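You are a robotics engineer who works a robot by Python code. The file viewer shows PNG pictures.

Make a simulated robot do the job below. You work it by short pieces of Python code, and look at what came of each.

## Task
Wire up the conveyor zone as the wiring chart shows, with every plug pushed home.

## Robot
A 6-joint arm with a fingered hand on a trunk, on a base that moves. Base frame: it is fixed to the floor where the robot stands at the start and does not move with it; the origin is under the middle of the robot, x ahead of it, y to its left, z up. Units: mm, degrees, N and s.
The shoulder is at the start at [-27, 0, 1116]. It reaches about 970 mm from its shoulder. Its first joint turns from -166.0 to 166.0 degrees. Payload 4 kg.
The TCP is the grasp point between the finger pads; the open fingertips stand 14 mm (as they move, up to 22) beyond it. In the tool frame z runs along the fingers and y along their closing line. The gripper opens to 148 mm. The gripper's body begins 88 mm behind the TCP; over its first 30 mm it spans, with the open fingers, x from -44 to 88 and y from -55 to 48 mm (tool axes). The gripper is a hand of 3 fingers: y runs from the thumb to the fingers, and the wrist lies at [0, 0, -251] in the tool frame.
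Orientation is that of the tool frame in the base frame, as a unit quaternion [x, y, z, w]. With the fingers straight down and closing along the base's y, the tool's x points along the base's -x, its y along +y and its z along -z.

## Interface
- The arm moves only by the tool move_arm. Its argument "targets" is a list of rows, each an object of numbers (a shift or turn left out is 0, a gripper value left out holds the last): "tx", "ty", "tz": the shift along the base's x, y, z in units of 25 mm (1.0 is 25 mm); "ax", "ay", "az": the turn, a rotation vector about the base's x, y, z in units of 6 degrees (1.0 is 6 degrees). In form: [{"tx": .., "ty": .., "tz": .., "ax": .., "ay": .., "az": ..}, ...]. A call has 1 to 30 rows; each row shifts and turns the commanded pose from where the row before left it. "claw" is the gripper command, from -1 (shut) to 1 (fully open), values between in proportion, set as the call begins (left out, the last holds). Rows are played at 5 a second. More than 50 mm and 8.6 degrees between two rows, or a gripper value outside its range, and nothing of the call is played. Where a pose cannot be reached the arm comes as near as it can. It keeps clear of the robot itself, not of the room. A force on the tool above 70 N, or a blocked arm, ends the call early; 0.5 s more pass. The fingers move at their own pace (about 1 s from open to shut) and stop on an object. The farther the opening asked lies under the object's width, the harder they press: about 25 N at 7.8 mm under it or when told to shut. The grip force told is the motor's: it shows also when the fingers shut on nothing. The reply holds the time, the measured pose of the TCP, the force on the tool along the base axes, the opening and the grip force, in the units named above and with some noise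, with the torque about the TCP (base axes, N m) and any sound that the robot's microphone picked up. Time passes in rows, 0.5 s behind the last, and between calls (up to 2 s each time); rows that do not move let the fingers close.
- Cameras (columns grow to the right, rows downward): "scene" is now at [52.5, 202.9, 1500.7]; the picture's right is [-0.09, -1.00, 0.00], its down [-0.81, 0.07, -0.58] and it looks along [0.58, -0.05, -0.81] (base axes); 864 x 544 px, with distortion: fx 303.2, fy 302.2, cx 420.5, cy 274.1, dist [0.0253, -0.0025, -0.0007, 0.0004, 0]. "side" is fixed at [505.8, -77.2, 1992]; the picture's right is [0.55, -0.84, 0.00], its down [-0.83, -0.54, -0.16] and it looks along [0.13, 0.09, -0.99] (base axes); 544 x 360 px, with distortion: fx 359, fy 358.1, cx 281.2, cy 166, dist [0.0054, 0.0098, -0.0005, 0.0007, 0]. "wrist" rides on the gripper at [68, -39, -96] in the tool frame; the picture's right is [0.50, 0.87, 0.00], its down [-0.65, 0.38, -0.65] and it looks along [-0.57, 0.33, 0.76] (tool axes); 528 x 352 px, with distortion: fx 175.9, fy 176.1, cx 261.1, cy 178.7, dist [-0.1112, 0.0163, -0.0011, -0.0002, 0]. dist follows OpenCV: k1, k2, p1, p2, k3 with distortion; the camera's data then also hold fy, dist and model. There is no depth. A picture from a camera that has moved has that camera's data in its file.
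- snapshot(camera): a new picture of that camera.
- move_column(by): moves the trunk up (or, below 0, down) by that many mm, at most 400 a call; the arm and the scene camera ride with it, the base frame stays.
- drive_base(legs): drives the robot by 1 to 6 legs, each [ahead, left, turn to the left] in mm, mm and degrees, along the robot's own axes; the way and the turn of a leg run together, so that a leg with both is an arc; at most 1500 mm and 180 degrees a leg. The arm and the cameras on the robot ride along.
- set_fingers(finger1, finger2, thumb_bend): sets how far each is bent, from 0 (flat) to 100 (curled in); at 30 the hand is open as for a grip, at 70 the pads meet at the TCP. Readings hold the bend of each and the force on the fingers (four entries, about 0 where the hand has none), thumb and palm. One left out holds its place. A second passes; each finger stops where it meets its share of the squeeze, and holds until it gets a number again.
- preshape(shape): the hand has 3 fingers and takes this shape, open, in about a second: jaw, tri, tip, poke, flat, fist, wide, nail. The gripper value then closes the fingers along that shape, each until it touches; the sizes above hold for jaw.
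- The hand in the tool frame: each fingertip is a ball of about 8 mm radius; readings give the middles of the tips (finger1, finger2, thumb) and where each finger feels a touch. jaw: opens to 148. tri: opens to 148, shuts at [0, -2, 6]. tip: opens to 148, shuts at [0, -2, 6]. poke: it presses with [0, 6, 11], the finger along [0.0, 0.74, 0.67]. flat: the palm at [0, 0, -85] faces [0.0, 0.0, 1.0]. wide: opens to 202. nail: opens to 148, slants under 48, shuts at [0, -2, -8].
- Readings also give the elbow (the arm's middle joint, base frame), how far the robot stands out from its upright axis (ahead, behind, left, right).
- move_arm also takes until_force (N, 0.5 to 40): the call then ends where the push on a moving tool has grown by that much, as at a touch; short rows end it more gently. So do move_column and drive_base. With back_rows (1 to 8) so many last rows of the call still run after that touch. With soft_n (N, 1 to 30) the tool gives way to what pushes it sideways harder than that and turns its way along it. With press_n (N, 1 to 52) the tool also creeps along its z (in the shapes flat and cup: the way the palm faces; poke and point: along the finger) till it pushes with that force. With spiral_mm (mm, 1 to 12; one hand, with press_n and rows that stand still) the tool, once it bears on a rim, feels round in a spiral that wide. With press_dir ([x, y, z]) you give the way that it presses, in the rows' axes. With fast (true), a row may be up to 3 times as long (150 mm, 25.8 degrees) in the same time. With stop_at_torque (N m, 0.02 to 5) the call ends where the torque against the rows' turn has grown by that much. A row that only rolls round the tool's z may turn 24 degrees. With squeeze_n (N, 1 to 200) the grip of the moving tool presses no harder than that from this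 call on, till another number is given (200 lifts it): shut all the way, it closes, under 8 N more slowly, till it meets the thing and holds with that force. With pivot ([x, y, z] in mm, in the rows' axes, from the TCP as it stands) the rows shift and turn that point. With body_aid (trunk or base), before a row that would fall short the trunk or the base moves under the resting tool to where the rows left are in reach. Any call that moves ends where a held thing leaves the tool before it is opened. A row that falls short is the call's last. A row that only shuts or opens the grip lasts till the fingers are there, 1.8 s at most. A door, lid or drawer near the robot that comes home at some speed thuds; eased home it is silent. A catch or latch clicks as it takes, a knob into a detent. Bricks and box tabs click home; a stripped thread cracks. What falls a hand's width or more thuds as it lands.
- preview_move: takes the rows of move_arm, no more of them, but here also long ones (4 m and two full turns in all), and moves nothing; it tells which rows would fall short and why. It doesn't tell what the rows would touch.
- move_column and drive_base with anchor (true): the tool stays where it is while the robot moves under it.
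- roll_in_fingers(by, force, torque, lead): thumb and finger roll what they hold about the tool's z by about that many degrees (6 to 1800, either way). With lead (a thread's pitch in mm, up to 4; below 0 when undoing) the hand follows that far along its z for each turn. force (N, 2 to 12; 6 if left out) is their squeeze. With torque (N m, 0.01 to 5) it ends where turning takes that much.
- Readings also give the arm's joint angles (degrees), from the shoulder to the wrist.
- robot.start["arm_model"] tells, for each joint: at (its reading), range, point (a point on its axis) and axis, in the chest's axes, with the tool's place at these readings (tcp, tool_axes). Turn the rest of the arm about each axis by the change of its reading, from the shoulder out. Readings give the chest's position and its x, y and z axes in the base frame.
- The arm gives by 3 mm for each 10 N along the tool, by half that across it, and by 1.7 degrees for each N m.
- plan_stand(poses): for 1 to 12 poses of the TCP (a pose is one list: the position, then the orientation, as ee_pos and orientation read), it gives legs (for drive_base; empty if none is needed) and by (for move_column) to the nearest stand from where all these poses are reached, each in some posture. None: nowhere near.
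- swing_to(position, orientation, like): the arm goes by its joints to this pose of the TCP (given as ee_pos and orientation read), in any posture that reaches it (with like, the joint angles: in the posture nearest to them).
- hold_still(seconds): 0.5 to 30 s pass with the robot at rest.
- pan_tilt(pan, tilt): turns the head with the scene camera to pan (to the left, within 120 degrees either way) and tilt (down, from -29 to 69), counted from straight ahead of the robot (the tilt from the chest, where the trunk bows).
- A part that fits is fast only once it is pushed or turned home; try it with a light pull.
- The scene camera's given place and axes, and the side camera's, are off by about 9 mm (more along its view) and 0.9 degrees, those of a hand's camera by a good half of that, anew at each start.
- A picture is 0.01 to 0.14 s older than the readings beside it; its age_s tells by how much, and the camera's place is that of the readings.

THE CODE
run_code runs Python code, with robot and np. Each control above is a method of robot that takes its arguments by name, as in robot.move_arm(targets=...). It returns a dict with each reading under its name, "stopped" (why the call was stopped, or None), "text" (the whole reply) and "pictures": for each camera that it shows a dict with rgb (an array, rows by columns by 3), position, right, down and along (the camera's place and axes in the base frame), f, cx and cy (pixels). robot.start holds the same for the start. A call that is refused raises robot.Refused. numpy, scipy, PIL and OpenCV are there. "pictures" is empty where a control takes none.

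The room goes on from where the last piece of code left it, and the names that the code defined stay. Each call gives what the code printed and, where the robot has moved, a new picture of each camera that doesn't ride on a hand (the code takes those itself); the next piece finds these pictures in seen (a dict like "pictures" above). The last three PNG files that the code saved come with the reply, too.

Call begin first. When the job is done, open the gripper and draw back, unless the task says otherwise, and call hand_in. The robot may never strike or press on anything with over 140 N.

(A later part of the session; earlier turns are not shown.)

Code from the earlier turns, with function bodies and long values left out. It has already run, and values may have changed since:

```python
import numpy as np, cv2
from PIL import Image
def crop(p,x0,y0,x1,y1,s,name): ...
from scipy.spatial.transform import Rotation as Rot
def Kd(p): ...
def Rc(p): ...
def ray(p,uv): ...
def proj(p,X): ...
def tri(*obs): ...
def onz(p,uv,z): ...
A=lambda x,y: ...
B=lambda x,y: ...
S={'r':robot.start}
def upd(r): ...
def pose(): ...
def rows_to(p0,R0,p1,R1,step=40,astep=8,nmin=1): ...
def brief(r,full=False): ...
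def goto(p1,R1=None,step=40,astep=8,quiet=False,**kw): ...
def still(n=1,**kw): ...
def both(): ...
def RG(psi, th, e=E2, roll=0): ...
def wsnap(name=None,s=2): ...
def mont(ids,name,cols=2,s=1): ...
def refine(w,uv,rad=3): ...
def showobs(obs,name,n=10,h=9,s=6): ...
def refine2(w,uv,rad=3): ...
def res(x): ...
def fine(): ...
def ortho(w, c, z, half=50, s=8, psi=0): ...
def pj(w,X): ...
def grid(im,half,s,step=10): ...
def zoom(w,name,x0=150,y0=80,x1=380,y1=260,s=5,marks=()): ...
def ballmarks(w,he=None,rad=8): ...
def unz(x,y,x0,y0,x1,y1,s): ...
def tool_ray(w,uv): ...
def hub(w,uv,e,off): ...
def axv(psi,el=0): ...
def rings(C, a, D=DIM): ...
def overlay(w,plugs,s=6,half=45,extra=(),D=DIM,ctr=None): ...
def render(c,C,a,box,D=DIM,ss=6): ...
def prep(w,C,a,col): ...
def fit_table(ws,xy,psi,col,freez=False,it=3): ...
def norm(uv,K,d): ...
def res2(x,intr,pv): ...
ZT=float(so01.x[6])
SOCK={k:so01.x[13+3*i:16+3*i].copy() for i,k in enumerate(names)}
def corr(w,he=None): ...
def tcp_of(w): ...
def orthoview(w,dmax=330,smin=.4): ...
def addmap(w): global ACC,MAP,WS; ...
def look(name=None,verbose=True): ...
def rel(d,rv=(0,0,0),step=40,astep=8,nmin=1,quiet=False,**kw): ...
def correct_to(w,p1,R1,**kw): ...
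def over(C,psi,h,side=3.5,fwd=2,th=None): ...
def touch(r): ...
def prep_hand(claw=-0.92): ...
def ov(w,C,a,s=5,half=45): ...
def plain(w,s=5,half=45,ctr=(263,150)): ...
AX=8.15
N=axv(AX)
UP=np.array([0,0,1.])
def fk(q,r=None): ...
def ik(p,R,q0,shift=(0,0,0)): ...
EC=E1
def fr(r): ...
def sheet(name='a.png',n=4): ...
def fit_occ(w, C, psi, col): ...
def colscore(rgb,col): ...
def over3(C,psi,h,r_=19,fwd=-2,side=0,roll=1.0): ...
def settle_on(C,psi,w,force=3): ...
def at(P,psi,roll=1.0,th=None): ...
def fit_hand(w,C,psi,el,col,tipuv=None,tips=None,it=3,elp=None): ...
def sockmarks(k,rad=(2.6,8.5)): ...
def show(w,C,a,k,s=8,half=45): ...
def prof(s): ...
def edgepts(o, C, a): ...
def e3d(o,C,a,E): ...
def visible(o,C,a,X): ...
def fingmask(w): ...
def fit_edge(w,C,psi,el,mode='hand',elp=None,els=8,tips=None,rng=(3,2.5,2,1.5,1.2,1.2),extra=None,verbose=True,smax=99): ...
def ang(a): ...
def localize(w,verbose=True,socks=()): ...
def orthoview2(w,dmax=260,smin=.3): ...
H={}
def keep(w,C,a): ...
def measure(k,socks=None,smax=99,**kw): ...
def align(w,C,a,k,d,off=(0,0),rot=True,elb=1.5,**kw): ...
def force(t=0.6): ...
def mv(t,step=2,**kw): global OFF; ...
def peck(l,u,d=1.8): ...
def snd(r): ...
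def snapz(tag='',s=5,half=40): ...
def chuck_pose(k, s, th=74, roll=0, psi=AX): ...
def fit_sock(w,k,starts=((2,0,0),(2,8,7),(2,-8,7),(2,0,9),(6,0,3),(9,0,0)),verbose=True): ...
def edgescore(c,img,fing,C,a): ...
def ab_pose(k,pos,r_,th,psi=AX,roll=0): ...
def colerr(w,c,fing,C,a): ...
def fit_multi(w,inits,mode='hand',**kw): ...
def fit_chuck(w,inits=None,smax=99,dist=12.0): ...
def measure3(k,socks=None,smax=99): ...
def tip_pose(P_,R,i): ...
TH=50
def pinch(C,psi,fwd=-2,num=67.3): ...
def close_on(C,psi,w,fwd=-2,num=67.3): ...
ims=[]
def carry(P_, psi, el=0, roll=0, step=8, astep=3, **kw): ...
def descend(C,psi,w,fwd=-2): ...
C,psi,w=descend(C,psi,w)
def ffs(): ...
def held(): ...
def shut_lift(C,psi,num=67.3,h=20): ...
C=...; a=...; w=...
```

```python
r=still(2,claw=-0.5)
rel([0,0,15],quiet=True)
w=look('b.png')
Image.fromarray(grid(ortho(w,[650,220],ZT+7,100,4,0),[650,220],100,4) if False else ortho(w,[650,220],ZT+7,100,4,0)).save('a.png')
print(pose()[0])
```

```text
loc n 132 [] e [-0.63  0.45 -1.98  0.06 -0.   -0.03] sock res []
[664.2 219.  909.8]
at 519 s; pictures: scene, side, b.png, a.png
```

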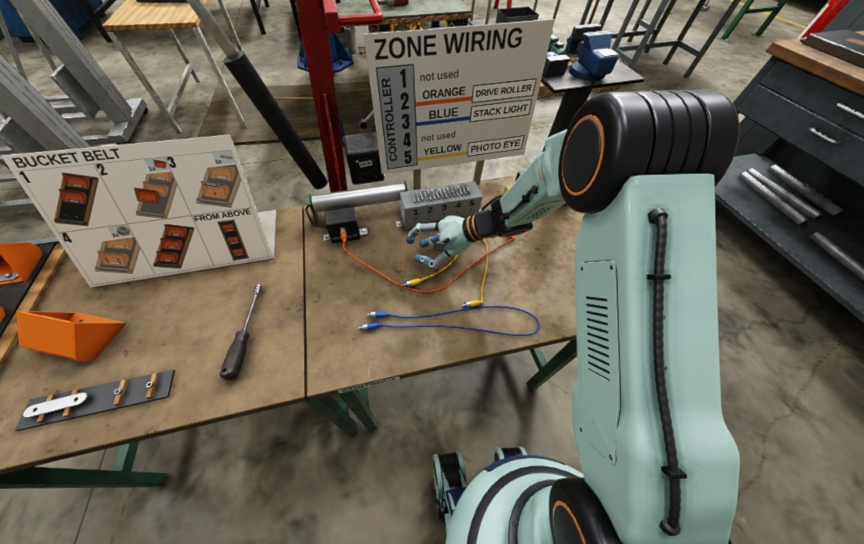

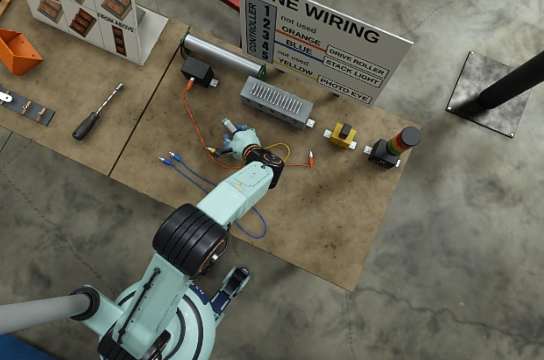

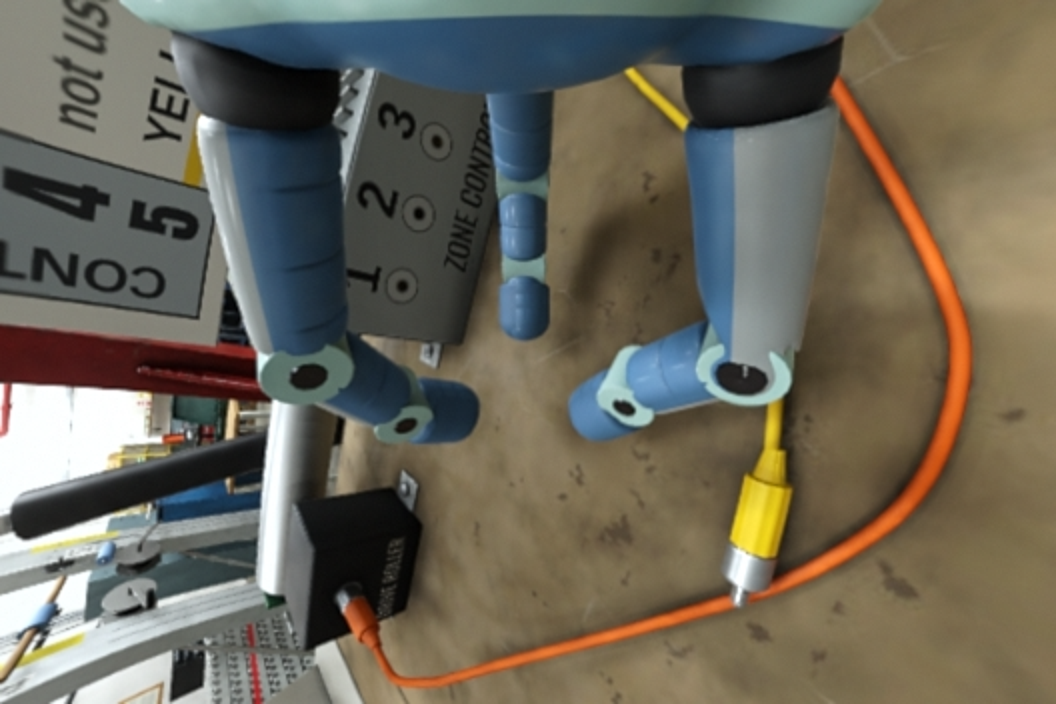

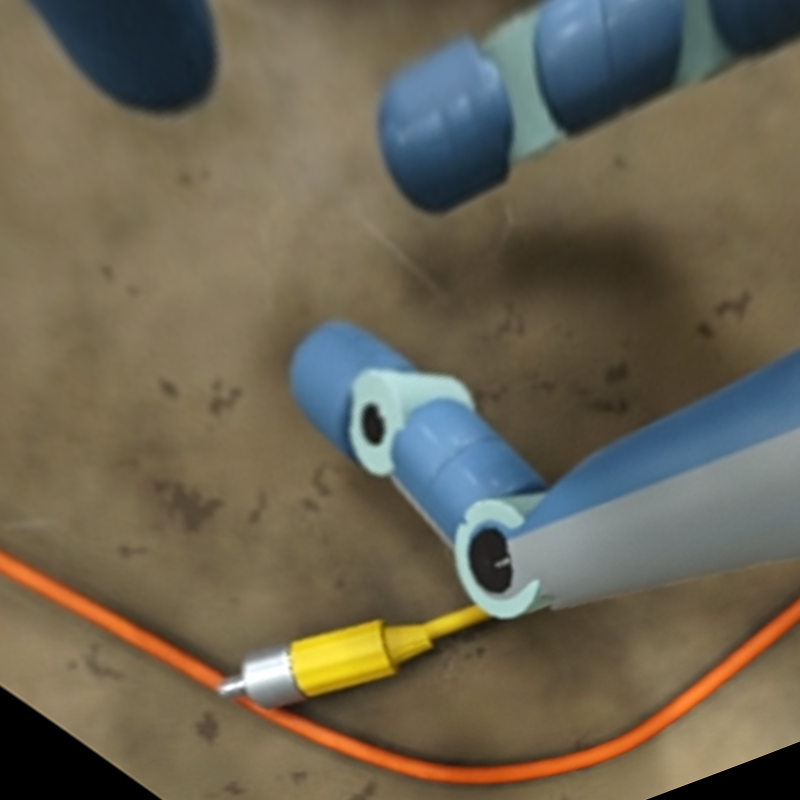

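```python
ims.clear()
C,a=fit_edge(w,[585,235,ZT+7.3],103,0,'table'); ims.append(ov(w,C,a,4,50)); psi=ang(a)[0]
P_,R_=over3(C,psi,35,18,-5)
p0,R0=pose()
print(robot.preview_move(targets=rows_to(p0,R0,P_,R_,30,6))['text'][:600])
r=still(2,claw=-0.62,squeeze_n=200)
goto(P_,R_,step=20,astep=6); w=look(); print(S['r']['joint angles'])
correct_to(w,*over3(C,psi,12,18,-5),step=8,quiet=True); w=look(verbose=False)
C,a=fit_edge(w,C,psi,0,'table'); ims.append(ov(w,C,a,4,50)); psi=ang(a)[0]
sheet('a.png',2)
Image.fromarray(w['rgb'][::-1,::-1]).resize((1056,704),Image.BICUBIC).save('b.png')
```

```text
C [585.61 233.12 868.29] psi 105.0 el 0.1 tips axial [-47.6 -21.9] dist [94.3, 57.6] up [27.6 26.8] n 174 rms 0.39 sd [0.1 0.1 0.1 0.2 0.2]
every row is in reach
fingertips at the last pose, as now bent (base frame): [[581.0, 251.0, 931.0], [610.0, 232.0, 900.0], [565.0, 220.0, 901.0]]
t 523.9 pos [587.5, 229.1, 915.1] q [0.351, 0.836, 0.33, -0.264] F [0.2, 0.3, -0.1] T [0.01, 0.0, -0.01] w 26.9 gf 0.0 stop None
loc n 20 [] e [-1.78  0.64 -0.58  0.2   0.08  0.02] sock res []
[1.7, 41.3, 0.0, 94.0, -127.7, -67.9, 99.1]
C [585.33 234.63 868.28] psi 106.5 el -0.0 tips axial [-7.1 -5.9] dist [21.0, 22.5] up [10.9 11.6] n 139 rms 0.19 sd [0.3 0.3 0.1 1.  0.2]
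at 526 s; pictures: scene, side, a.png, b.png
```

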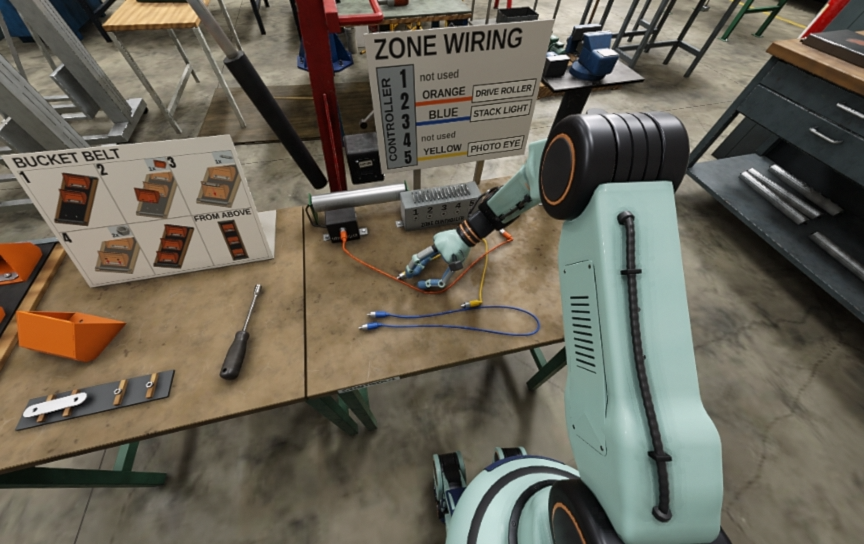

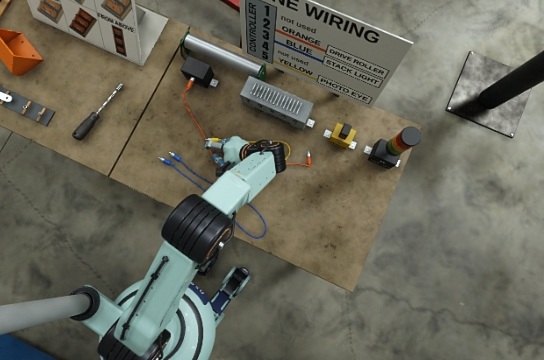

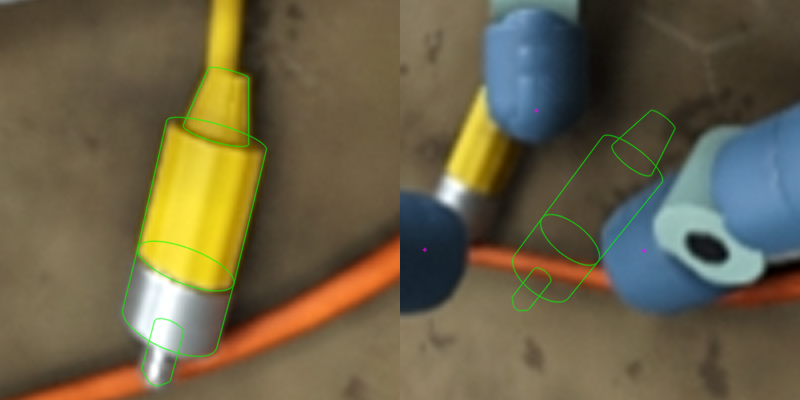

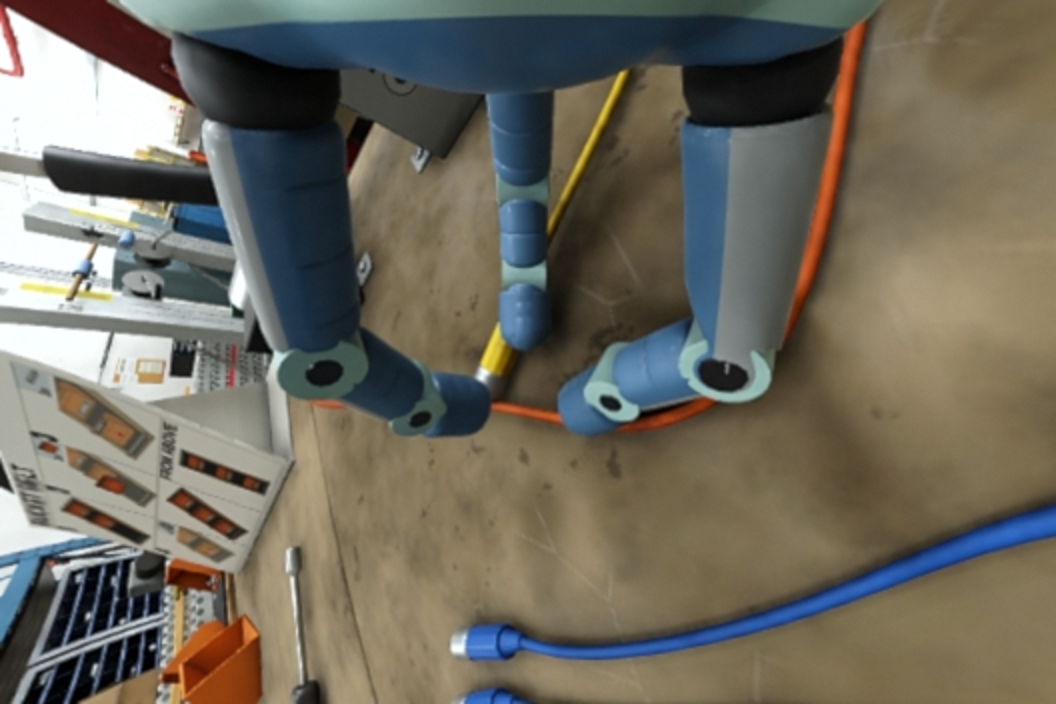

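```python
rel([0,0,25],quiet=True)
out=[]
for i in range(3):
    w=look(verbose=False); out.append(grid(ortho(w,[610,250],ZT+7,60,4,0),60,4)); print(S['r']['time_s'])
    upd(robot.hold_still(seconds=2))
Image.fromarray(np.hstack(out)).save('a.png')
Image.fromarray(w['rgb'][::-1,::-1]).resize((1056,704),Image.BICUBIC).save('b.png')
```

```text
527.0
529.5
532.0
at 534 s; pictures: scene, side, a.png, b.png
```

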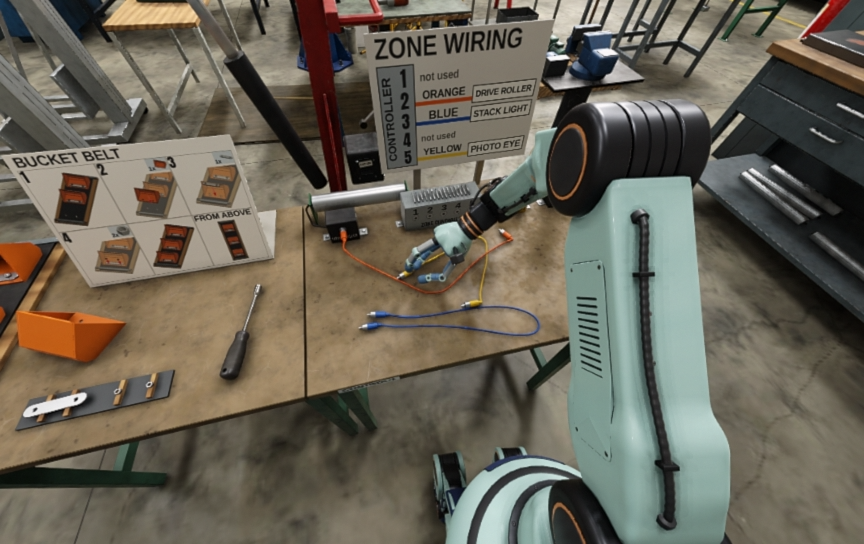

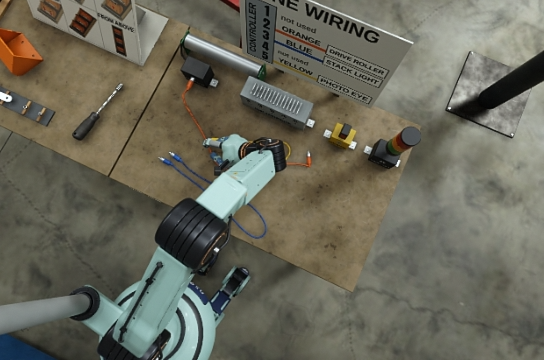

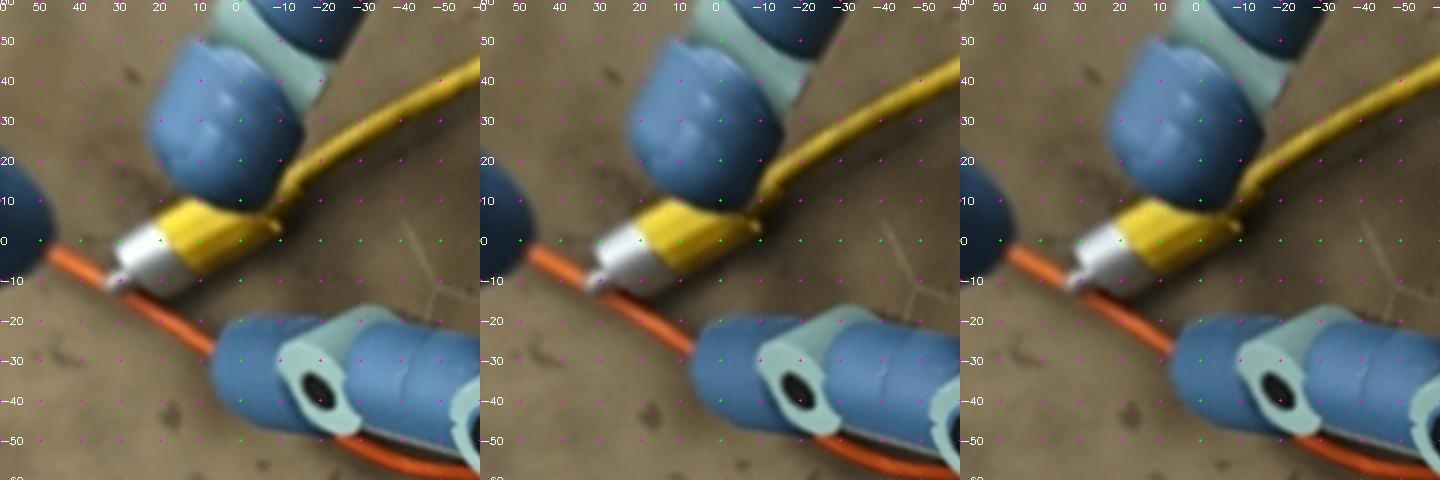

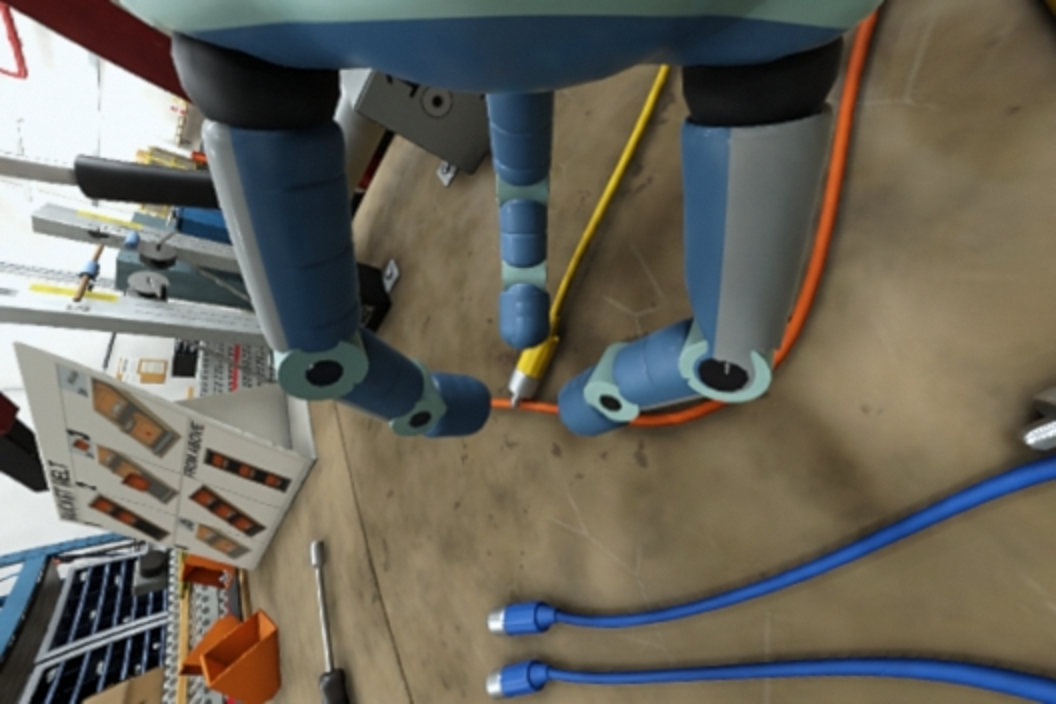

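```python
ims.clear()
C,a=fit_edge(w,[613,255,ZT+7.3],118,0,'table'); ims.append(ov(w,C,a,4,50)); psi=ang(a)[0]
P_,R_=over3(C,psi,12,18,-2)
p0,R0=pose()
print(robot.preview_move(targets=rows_to(p0,R0,P_,R_,30,6))['text'][:600])
correct_to(w,*over3(C,psi,22,18,-2),step=15,astep=6,quiet=True); w=look()
correct_to(w,*over3(C,psi,6,18,-2),step=6,quiet=True); w=look(); print(S['r']['joint angles'])
C,a=fit_edge(w,C,psi,0,'table'); ims.append(ov(w,C,a,4,50)); psi=ang(a)[0]
sheet('a.png',2)
print([ (j['range']) for j in robot.start['arm_model']['joints']] if 'joints' in robot.start['arm_model'] else robot.start['arm_model'])
```

```text
C [614.06 254.93 868.28] psi 121.1 el -0.0 tips axial [-13.9  -3.4] dist [40.3, 65.9] up [35.4 36.1] n 145 rms 0.47 sd [0.2 0.2 0.1 0.5 0.2]
every row is in reach
fingertips at the last pose, as now bent (base frame): [[604.0, 269.0, 905.0], [631.0, 261.0, 880.0], [599.0, 241.0, 880.0]]
loc n 77 [] e [-0.97  0.21 -1.26  0.03  0.12  0.03] sock res []
loc n 88 [] e [-0.47  0.22 -0.17  0.09  0.07 -0.07] sock res []
[-2.8, 53.9, 0.0, 71.7, -137.6, -79.9, 101.3]
C [613.29 254.4  868.32] psi 121.2 el 0.1 tips axial [-2.9 -2.8] dist [20.6, 18.9] up [6.1 6.7] n 137 rms 0.43 sd [0.1 0.1 0.1 0.3 0.2]
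{'at': [53.08, 2.28, 0.0, 91.79, 6.55, 81.09, -143.83], 'range': [[-164.0, 164.0], [-84.0, 118.0], [0.0, 0.0], [2.0, 147.0], [-164.0, 164.0], [-115.0, 115.0], [-172.0, 172.0]], 'point': [[30.0, 0.0, -167.5], [30.0, 0.0, 0.0], [32.7, -3.6, 112.2], [61.8, -42.3, 372.6], [129.7, -132.6, 402.6], [270.5, -320.0, 385.9], [280.4, -320.0, 316.6]], 'axis': [[0.0, 0.0, -1.0], [0.7994, 0.6008, 0.0], [0.0, 0.0, 0.0], [0.7994, 0.6008, 0.0], [0.5992, -0.7974, -0.0711], [0.7991, 0.5904, 0.1138], [0.1411, 0.0, -0.99]], 'slides': [False, False, False, False, False, False, False], 'tcp': [305.9, -320.1, 137.8], 'tool_axes': [[-0.99, -0.0002, -0.1411], [-0.0001, 1.0, -0.0001], [0.1411, 0.0, -0.99]]}
at 537 s; pictures: scene, side, a.png
```

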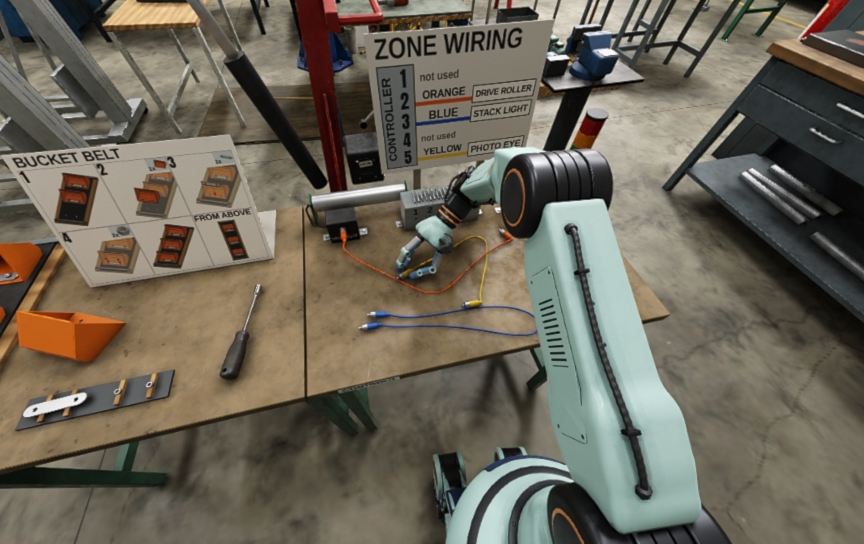

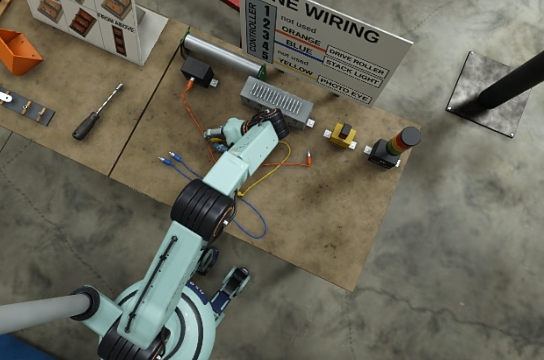

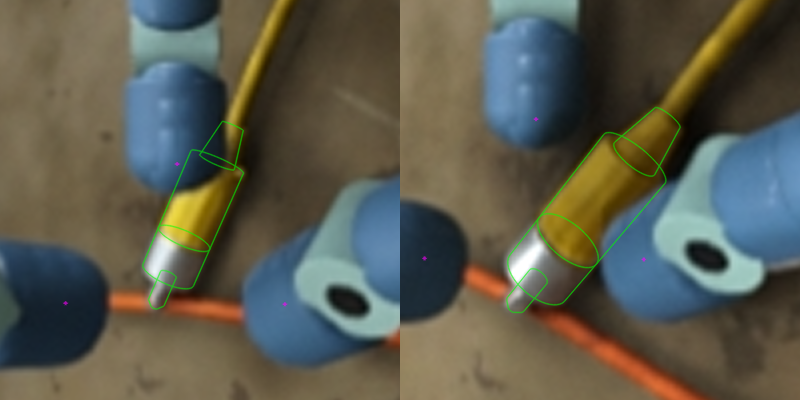

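```python
def st(tag=''):
    r=S['r']; T=np.array(r['fingertips']); p,R=pose(); Wd=(p+R.apply(T))
    print(tag,r['time_s'],'F',r['contact_force'],'ff',ffs(),'bend',r['bend'],'tips',r['fingertips'][1:],'z',(Wd[1:,2]-ZT).round(1),'gap %.1f'%np.linalg.norm(T[1]-T[2]),r['stopped'] and r['stopped'][:45])
def level(C,psi,want=2.0,it=4):
    for i in range(it):
        f=ffs()[1:]
        if f.min()>=want*.6: break
        # roll about the loaded tip so that the other one comes down by 0.7 mm
        sgn=1 if f[0]<f[1] else -1   # finger2 is on the right: + roll about the heading lowers it
        p,R=pose(); T=p+R.apply(S['r']['fingertips']); piv=T[2] if sgn>0 else T[1]
        dR=Rot.from_rotvec(axv(psi)*np.radians(1.3*sgn))
        rel(piv+dR.apply(p-piv)-p,np.degrees(dR.as_rotvec()),quiet=True); st('level')
ims.clear()
correct_to(w,*over3(C,psi,3.5,18,-2,roll=2.0),step=2,quiet=True)
r=upd(robot.set_fingers(finger1=64,finger2=65.2,thumb_bend=65.2)); st('pre')
r=rel([0,0,-6],step=.8,until_force=4,quiet=True); st('down'); print(touch(r))
level(C,psi)
w=look(verbose=False); st('look'); print(touch(S['r']))
C,a=fit_edge(w,C,psi,0,'table'); ims.append(ov(w,C,a,4,50)); psi=ang(a)[0]
sheet('a.png',2)
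```

```text
pre 538.5 F [0.1, -0.6, 0.1] ff [0.1 0.1 0. ] bend [64.0, 65.0, 65.0] tips [[-14.9, 8.3, 5.6], [-0.7, -18.0, 5.6]] z [10.6 10.9] gap 29.9 None
down 540.8 F [0.1, 0.7, 5.3] ff [0.  2.2 3.6] bend [64.0, 65.0, 66.0] tips [[-15.9, 9.1, 6.1], [1.1, -17.0, 7.2]] z [8.  9.4] gap 31.2 stopped in row 8: the force on the tool chang
['touch: [-, [-21.7, 5.3, 9.9], [-5.2, -19.2, 16.3]]']
look 541.3 F [1.0, 0.8, 5.4] ff [0.  2.2 3.5] bend [64.0, 65.0, 66.0] tips [[-15.9, 9.1, 6.1], [1.1, -17.0, 7.2]] z [8.  9.4] gap 31.2 None
['touch: [-, [-22.3, 6.4, 9.5], [-4.7, -19.0, 15.8]]']
C [614.93 254.61 868.3 ] psi 115.5 el 0.1 tips axial [-0.9 -2.1] dist [15.2, 16.1] up [0.8 2.3] n 119 rms 0.38 sd [0.1 0.2 0.1 0.4 0.2]
at 541 s; pictures: scene, side, a.png
```

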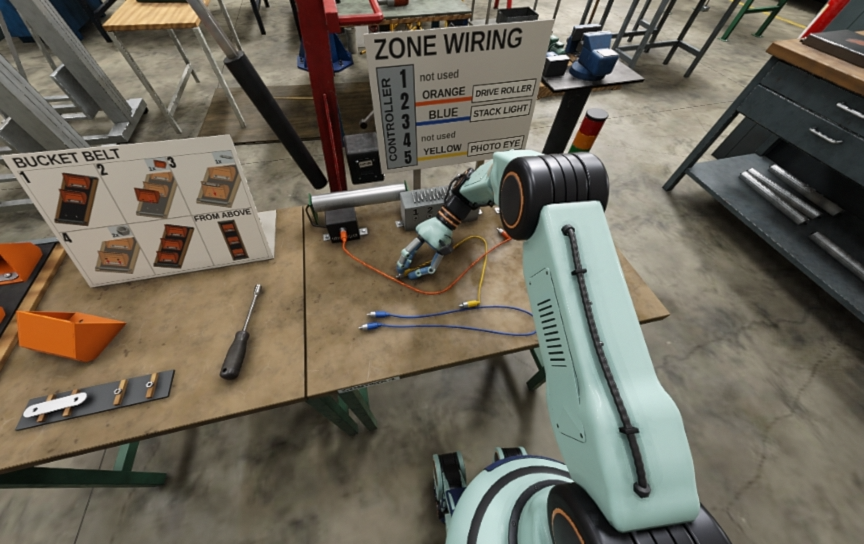

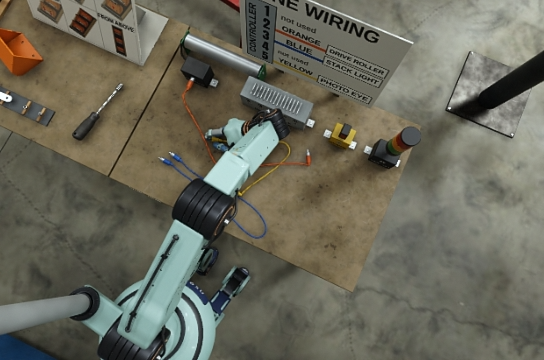

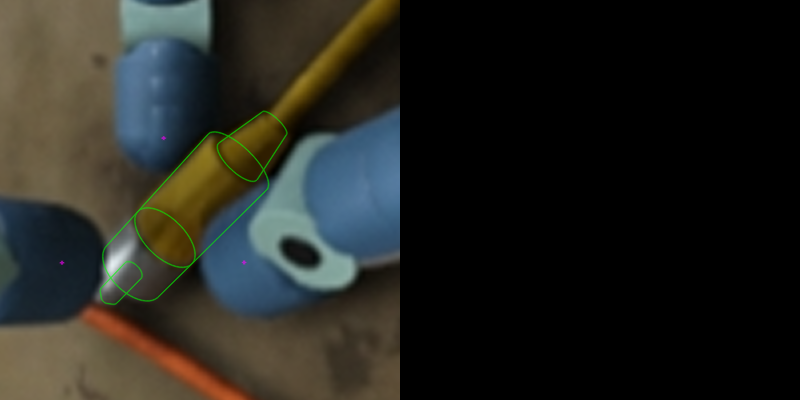

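```python
ims.clear()
r=upd(robot.set_fingers(finger2=67.3,thumb_bend=67.3)); st('shut'); print(touch(r))
w=snapz('shut')
r=rel([0,0,6],step=2,quiet=True); st('lift'); print(touch(r))
for i in range(4):
    w=snapz(str(S['r']['time_s'])); st('hold'); print(touch(S['r']))
    if i==0: 
        localize(w,False); C2,a2=fit_edge(w,C+[0,0,4],psi,0,'hand'); keep(w,C2,a2); ims.append(ov(w,C2,a2,4,50))
    if i<3: upd(robot.hold_still(seconds=1.5))
sheet('a.png',3)
```

```text
shut 542.3 F [-0.2, 0.5, 1.4] ff [0.  7.1 6. ] bend [64.0, 66.0, 67.0] tips [[-12.4, 7.9, 7.5], [-0.1, -13.9, 6.2]] z [7.4 8.7] gap 25.1 None
['touch: [-, [-10.2, 2.6, 8.8], [-3.0, -9.2, 6.9]]']
lift 544.1 F [0.8, 0.0, 0.3] ff [0.  4.2 4.1] bend [64.0, 67.0, 66.0] tips [[-9.7, 7.2, 6.9], [0.1, -14.9, 7.6]] z [14.1 12.4] gap 24.2 None
['touch: [-, [-9.1, 2.7, 8.0], [-3.0, -10.1, 7.5]]']
hold 544.8 F [-0.5, -0.8, 0.0] ff [0.  4.3 4.4] bend [64.0, 65.0, 67.0] tips [[-12.4, 7.7, 8.7], [0.2, -12.8, 5.7]] z [11.3 14.5] gap 24.2 None
['touch: [-, [-11.5, 4.4, 8.1], [-4.0, -8.4, 7.4]]']
C [613.5  255.72 872.83] psi 118.0 el 1.2 tips axial [ 0.6 -2.5] dist [12.1, 12.2] up [-0.1  3. ] n 108 rms 0.45 sd [0.2 0.6 0.7 0.8 1. ]
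hold 546.8 F [-0.3, -0.2, -0.4] ff [0.  4.3 4.2] bend [64.0, 65.0, 67.0] tips [[-12.4, 7.7, 8.7], [0.2, -12.8, 5.7]] z [11.3 14.5] gap 24.2 None
['touch: [-, [-10.3, 3.5, 8.1], [-3.8, -8.8, 6.9]]']
hold 548.8 F [0.3, 0.7, -0.2] ff [0.  4.5 4.3] bend [64.0, 65.0, 67.0] tips [[-12.4, 7.7, 8.7], [0.2, -12.8, 5.7]] z [11.3 14.5] gap 24.2 None
['touch: [-, [-11.0, 3.1, 8.0], [-3.8, -8.9, 6.8]]']
hold 550.8 F [-0.1, -0.3, -0.4] ff [0.  4.4 4.3] bend [64.0, 65.0, 67.0] tips [[-12.4, 7.7, 8.7], [0.2, -12.8, 5.7]] z [11.3 14.5] gap 24.2 None
['touch: [-, [-10.8, 2.8, 7.9], [-4.1, -8.7, 6.7]]']
at 551 s; pictures: scene, side, a.png
```

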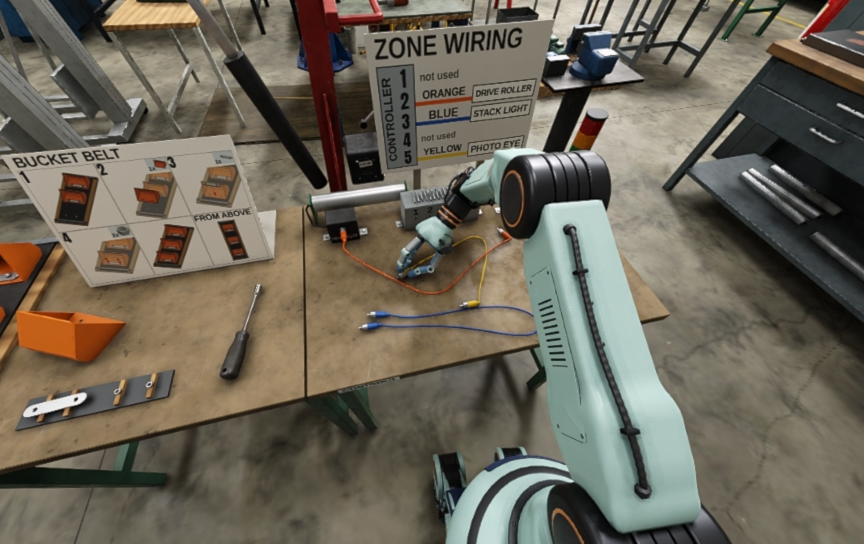

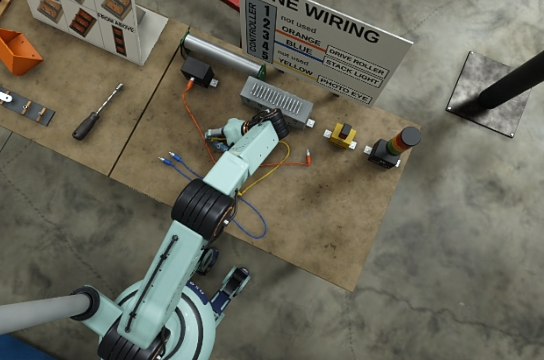

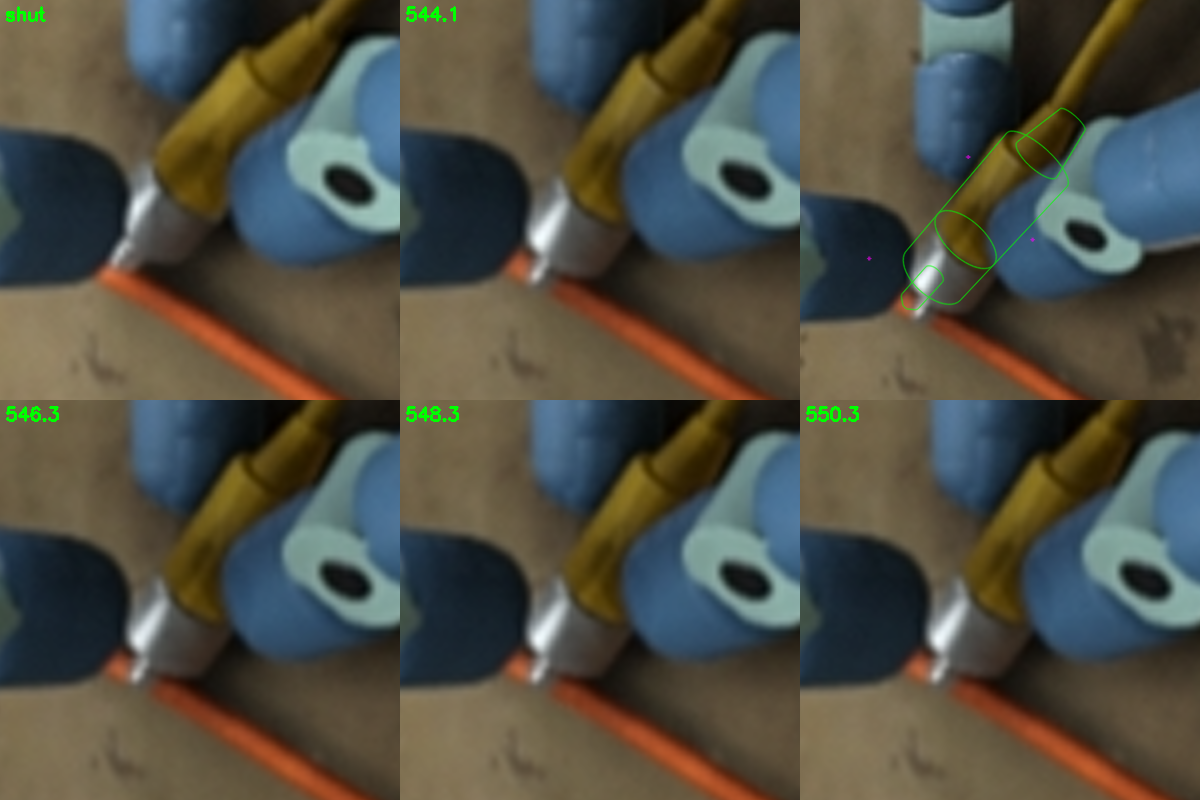

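```python
ims.clear()
def carry_path(pts,step=14,astep=6):
    p0,R0=pose(); rows=[]
    for P_,ps,el in pts:
        Ra=RG(ps,TH,EC,0); a0=Ra.apply(H['a']); want=axv(ps,el); ax_=np.cross(a0,want); R=Rot.from_rotvec(ax_/max(np.linalg.norm(ax_),1e-9)*np.arccos(np.clip(a0@want,-1,1)))*Ra
        p=np.array(P_,float)-R.apply(H['C']); rows+=rows_to(p0,R0,p,R,step,astep); p0,R0=p,R
    for i in range(0,len(rows),30):
        r=upd(robot.move_arm(targets=rows[i:i+30]))
        if r['stopped']: break
    st('carry'); return r
stg=SOCK['s5']-N*52
r=carry_path([([615,245,ZT+22],115,0),([640,170,ZT+22],70,0),([680,80,ZT+22],25,0),([stg[0],stg[1],ZT+22],AX,0)])
w=look('b.png'); st('at'); print(touch(S['r']))
p,R=tcp_of(w); C=p+R.apply(H['C']);ps,el=ang(R.apply(H['a']))
C,a=fit_multi(w,[(C+d,ps+dp,el) for d in (0*N,2*N,-2*N,-UP*2) for dp in (-5,0,5)]); ims.append(ov(w,C,a,6,40)); ims.append(plain(w,6,40,(265,152)))
sheet('a.png',2)
```

```text
carry 555.9 F [-0.8, 0.1, 0.1] ff [0.  4.2 4.3] bend [64.0, 65.0, 67.0] tips [[-13.5, 6.5, 7.8], [0.2, -12.8, 5.7]] z [23.1 26.3] gap 23.8 None
loc n 74 [] e [ 0.23  0.41 -0.05  0.13  0.    0.06] sock res []
at 556.5 F [-0.3, 0.1, -0.6] ff [0.  4.2 4.3] bend [64.0, 65.0, 67.0] tips [[-13.5, 6.5, 7.8], [0.2, -12.8, 5.7]] z [23.4 26.6] gap 23.8 None
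['touch: [-, [-11.5, 1.8, 6.7], [-4.4, -8.9, 7.6]]']
   scores [1.83, 1.83, 1.83, 1.82, 1.82, 1.82]
C [739.24  54.68 883.76] psi 13.4 el -3.6 tips axial [-2.  -1.5] dist [12.0, 11.9] up [-0.1  3.1] n 109 rms 0.36 sd [0.5 0.3 0.6 0.8 0.9]
at 556 s; pictures: scene, side, b.png, a.png
```

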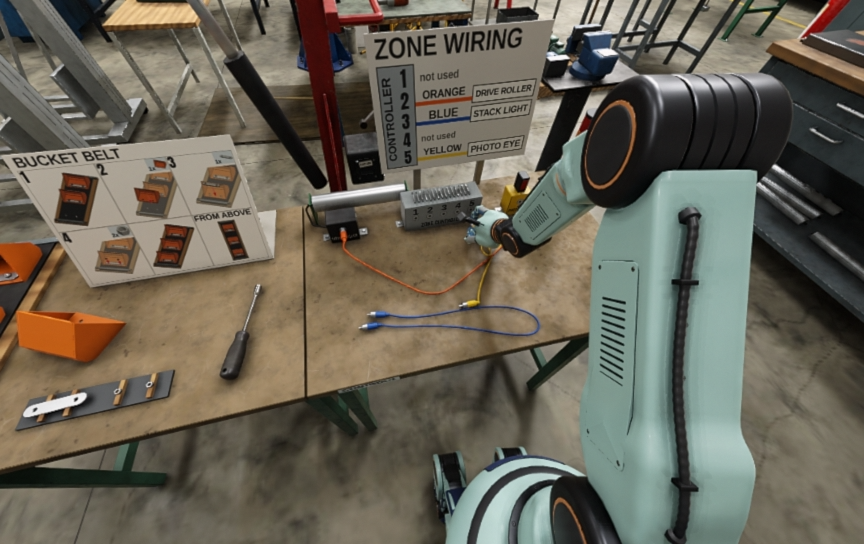

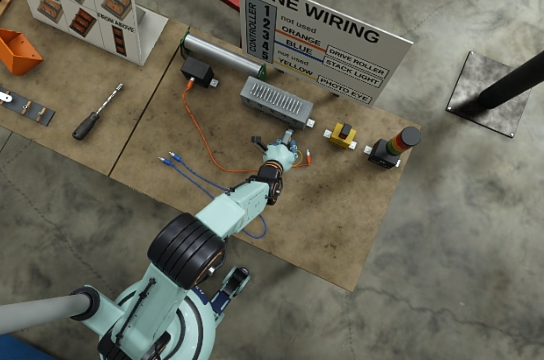

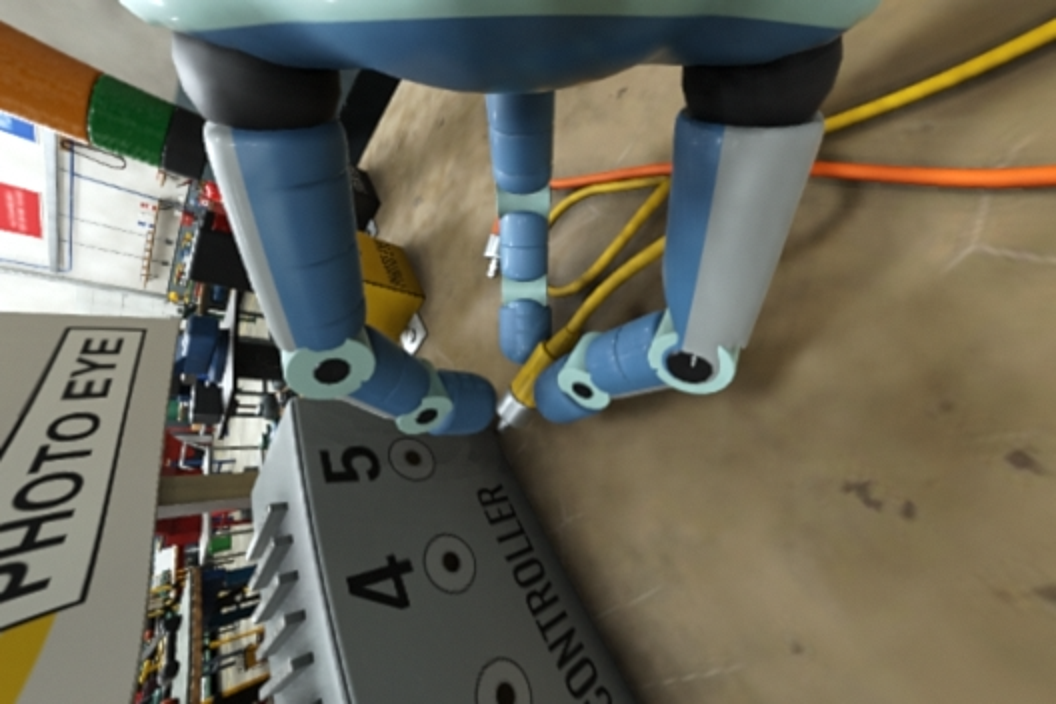

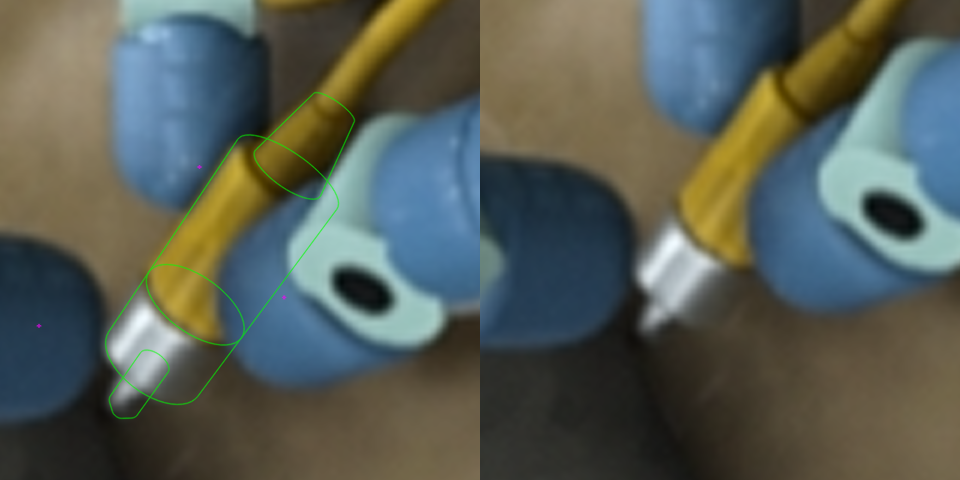

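```python
keep(w,C,a); ims.clear()
carry(SOCK['s5']-N*41,AX,1.5,step=8,astep=3)
w,C,a,e=measure('s5',('s4','s5')); st()
align(w,C,a,'s5',2.5,step=3)
w,C,a,e=measure('s5',('s4','s5')); st()
Image.fromarray(show(w,C,a,'s5')).save('b.png')
```

```text
557.6 F [1.1, 0.2, 0.6] ff [0.0, 4.2, 4.4] [[17.1, 10.1, 6.5], [-13.5, 6.5, 7.8], [0.2, -12.8, 5.7]] None
loc n 76 ['s4', 's5'] e [ 0.68 -1.12  0.03  0.06 -0.07  0.03] sock res [-0.11  0.08 -0.02  0.09]
C [751.16  55.44 909.43] psi 7.2 el 0.6 tips axial [-2.3 -2.2] dist [11.9, 12.2] up [0.3 3.4] n 113 rms 0.34 sd [0.5 0.4 0.6 0.7 0.9]
   pin tip (in,left,up) [-7.9 -0.9 -1.3]
 558.1 F [-0.1, 0.0, -0.6] ff [0.  4.1 4.4] bend [64.0, 65.0, 67.0] tips [[-13.5, 6.5, 7.8], [0.2, -12.8, 5.7]] z [47.9 50.9] gap 23.8 None
loc n 66 ['s4', 's5'] e [ 1.22 -1.1  -0.57  0.08 -0.03 -0.06] sock res [-0.07  0.03 -0.38  0.25]
C [756.46  57.08 910.99] psi 8.3 el 1.8 tips axial [-2.2 -2. ] dist [12.0, 12.0] up [-0.   3.2] n 109 rms 0.30 sd [0.5 0.4 0.6 0.7 0.8]
   pin tip (in,left,up) [-2.5  0.6  0.9]
 559.3 F [0.0, 0.6, 0.0] ff [0.  4.1 4.3] bend [64.0, 65.0, 67.0] tips [[-13.5, 6.5, 7.8], [0.2, -12.8, 5.7]] z [50.7 53.9] gap 23.8 None
at 559 s; pictures: scene, side, b.png
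```

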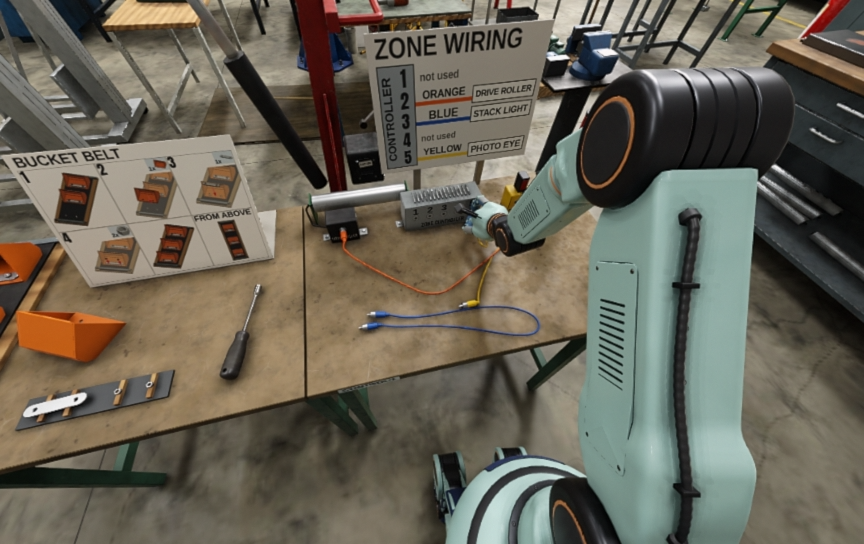

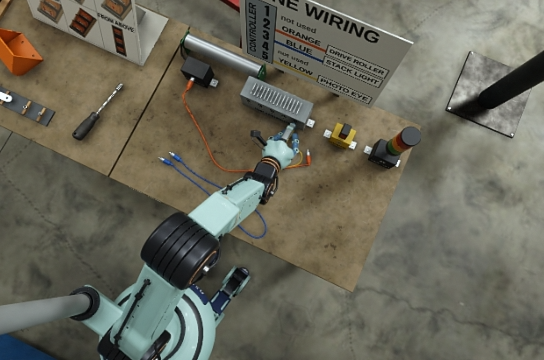

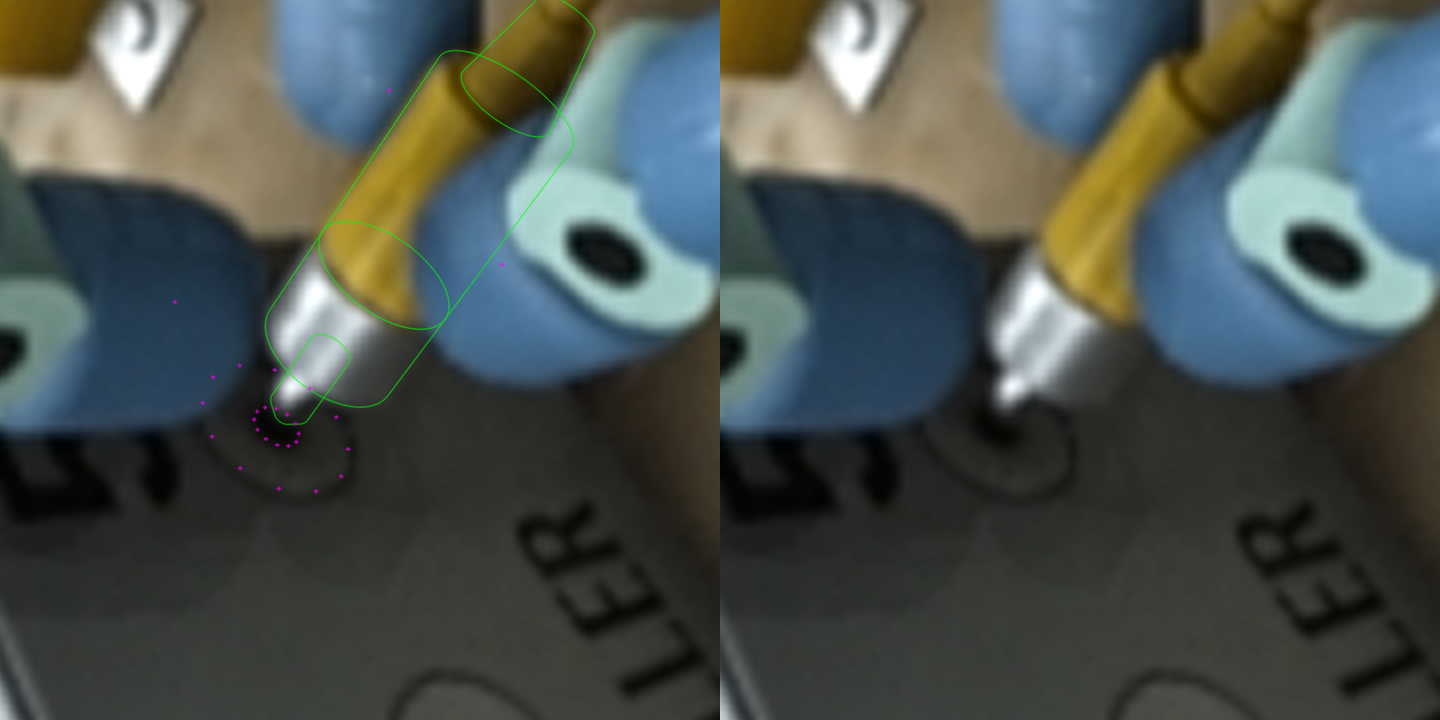

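```python
OFF=np.zeros(3)
mv([1.5,-0.5,-0.7]); F=force(); print(OFF,F.round(2))
w,C,a,e=measure('s5',('s4','s5'))
for i in range(7):
    mv(OFF+[1.0,0,0]); F=force(.5); print(OFF,F.round(2),ffs())
    if F[0]<-3.6: break
w,C,a,e=measure('s5',('s4',)); st(); print(touch(S['r']))
Image.fromarray(show(w,C,a,'s5')).save('b.png')
```

```text
[ 1.5 -0.5 -0.7] [-0.24  0.27  0.01]
loc n 63 ['s4', 's5'] e [ 0.57 -0.56  0.62  0.05  0.   -0.03] sock res [ 0.    0.19 -1.55 -0.6 ]
C [758.59  57.3  910.11] psi 9.8 el 4.3 tips axial [-2.7 -1.7] dist [12.0, 11.9] up [-0.1  3. ] n 109 rms 0.35 sd [0.5 0.3 0.5 0.8 0.9]
   pin tip (in,left,up) [-0.4  1.4  1.4]
[ 2.5 -0.5 -0.7] [-1.07  0.57  0.  ] [0.  4.1 4.6]
[ 3.5 -0.5 -0.7] [-1.92  0.53  0.03] [0.  4.1 4.7]
[ 4.5 -0.5 -0.7] [-2.94  0.28  0.06] [0.  4.1 4.9]
[ 5.5 -0.5 -0.7] [-3.88  0.51 -0.2 ] [0.  4.2 4.9]
loc n 56 ['s4'] e [-0.1  -0.33  0.54  0.02 -0.03 -0.  ] sock res [-0.03  0.11]
C [760.99  57.26 909.53] psi 9.2 el 4.3 tips axial [-1.9 -1.9] dist [11.7, 11.7] up [0.9 3.9] n 105 rms 0.33 sd [0.5 0.4 0.6 0.8 1. ]
   pin tip (in,left,up) [2.  0.7 0.8]
 565.5 F [-3.3, -0.5, -0.6] ff [0.  4.2 4.9] bend [64.0, 65.0, 67.0] tips [[-13.5, 6.5, 7.8], [-0.7, -12.2, 5.1]] z [48.9 52. ] gap 22.8 None
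['touch: [-, [-12.2, 1.4, 8.5], [-3.8, -8.5, 7.0]]']
at 566 s; pictures: scene, side, b.png
```

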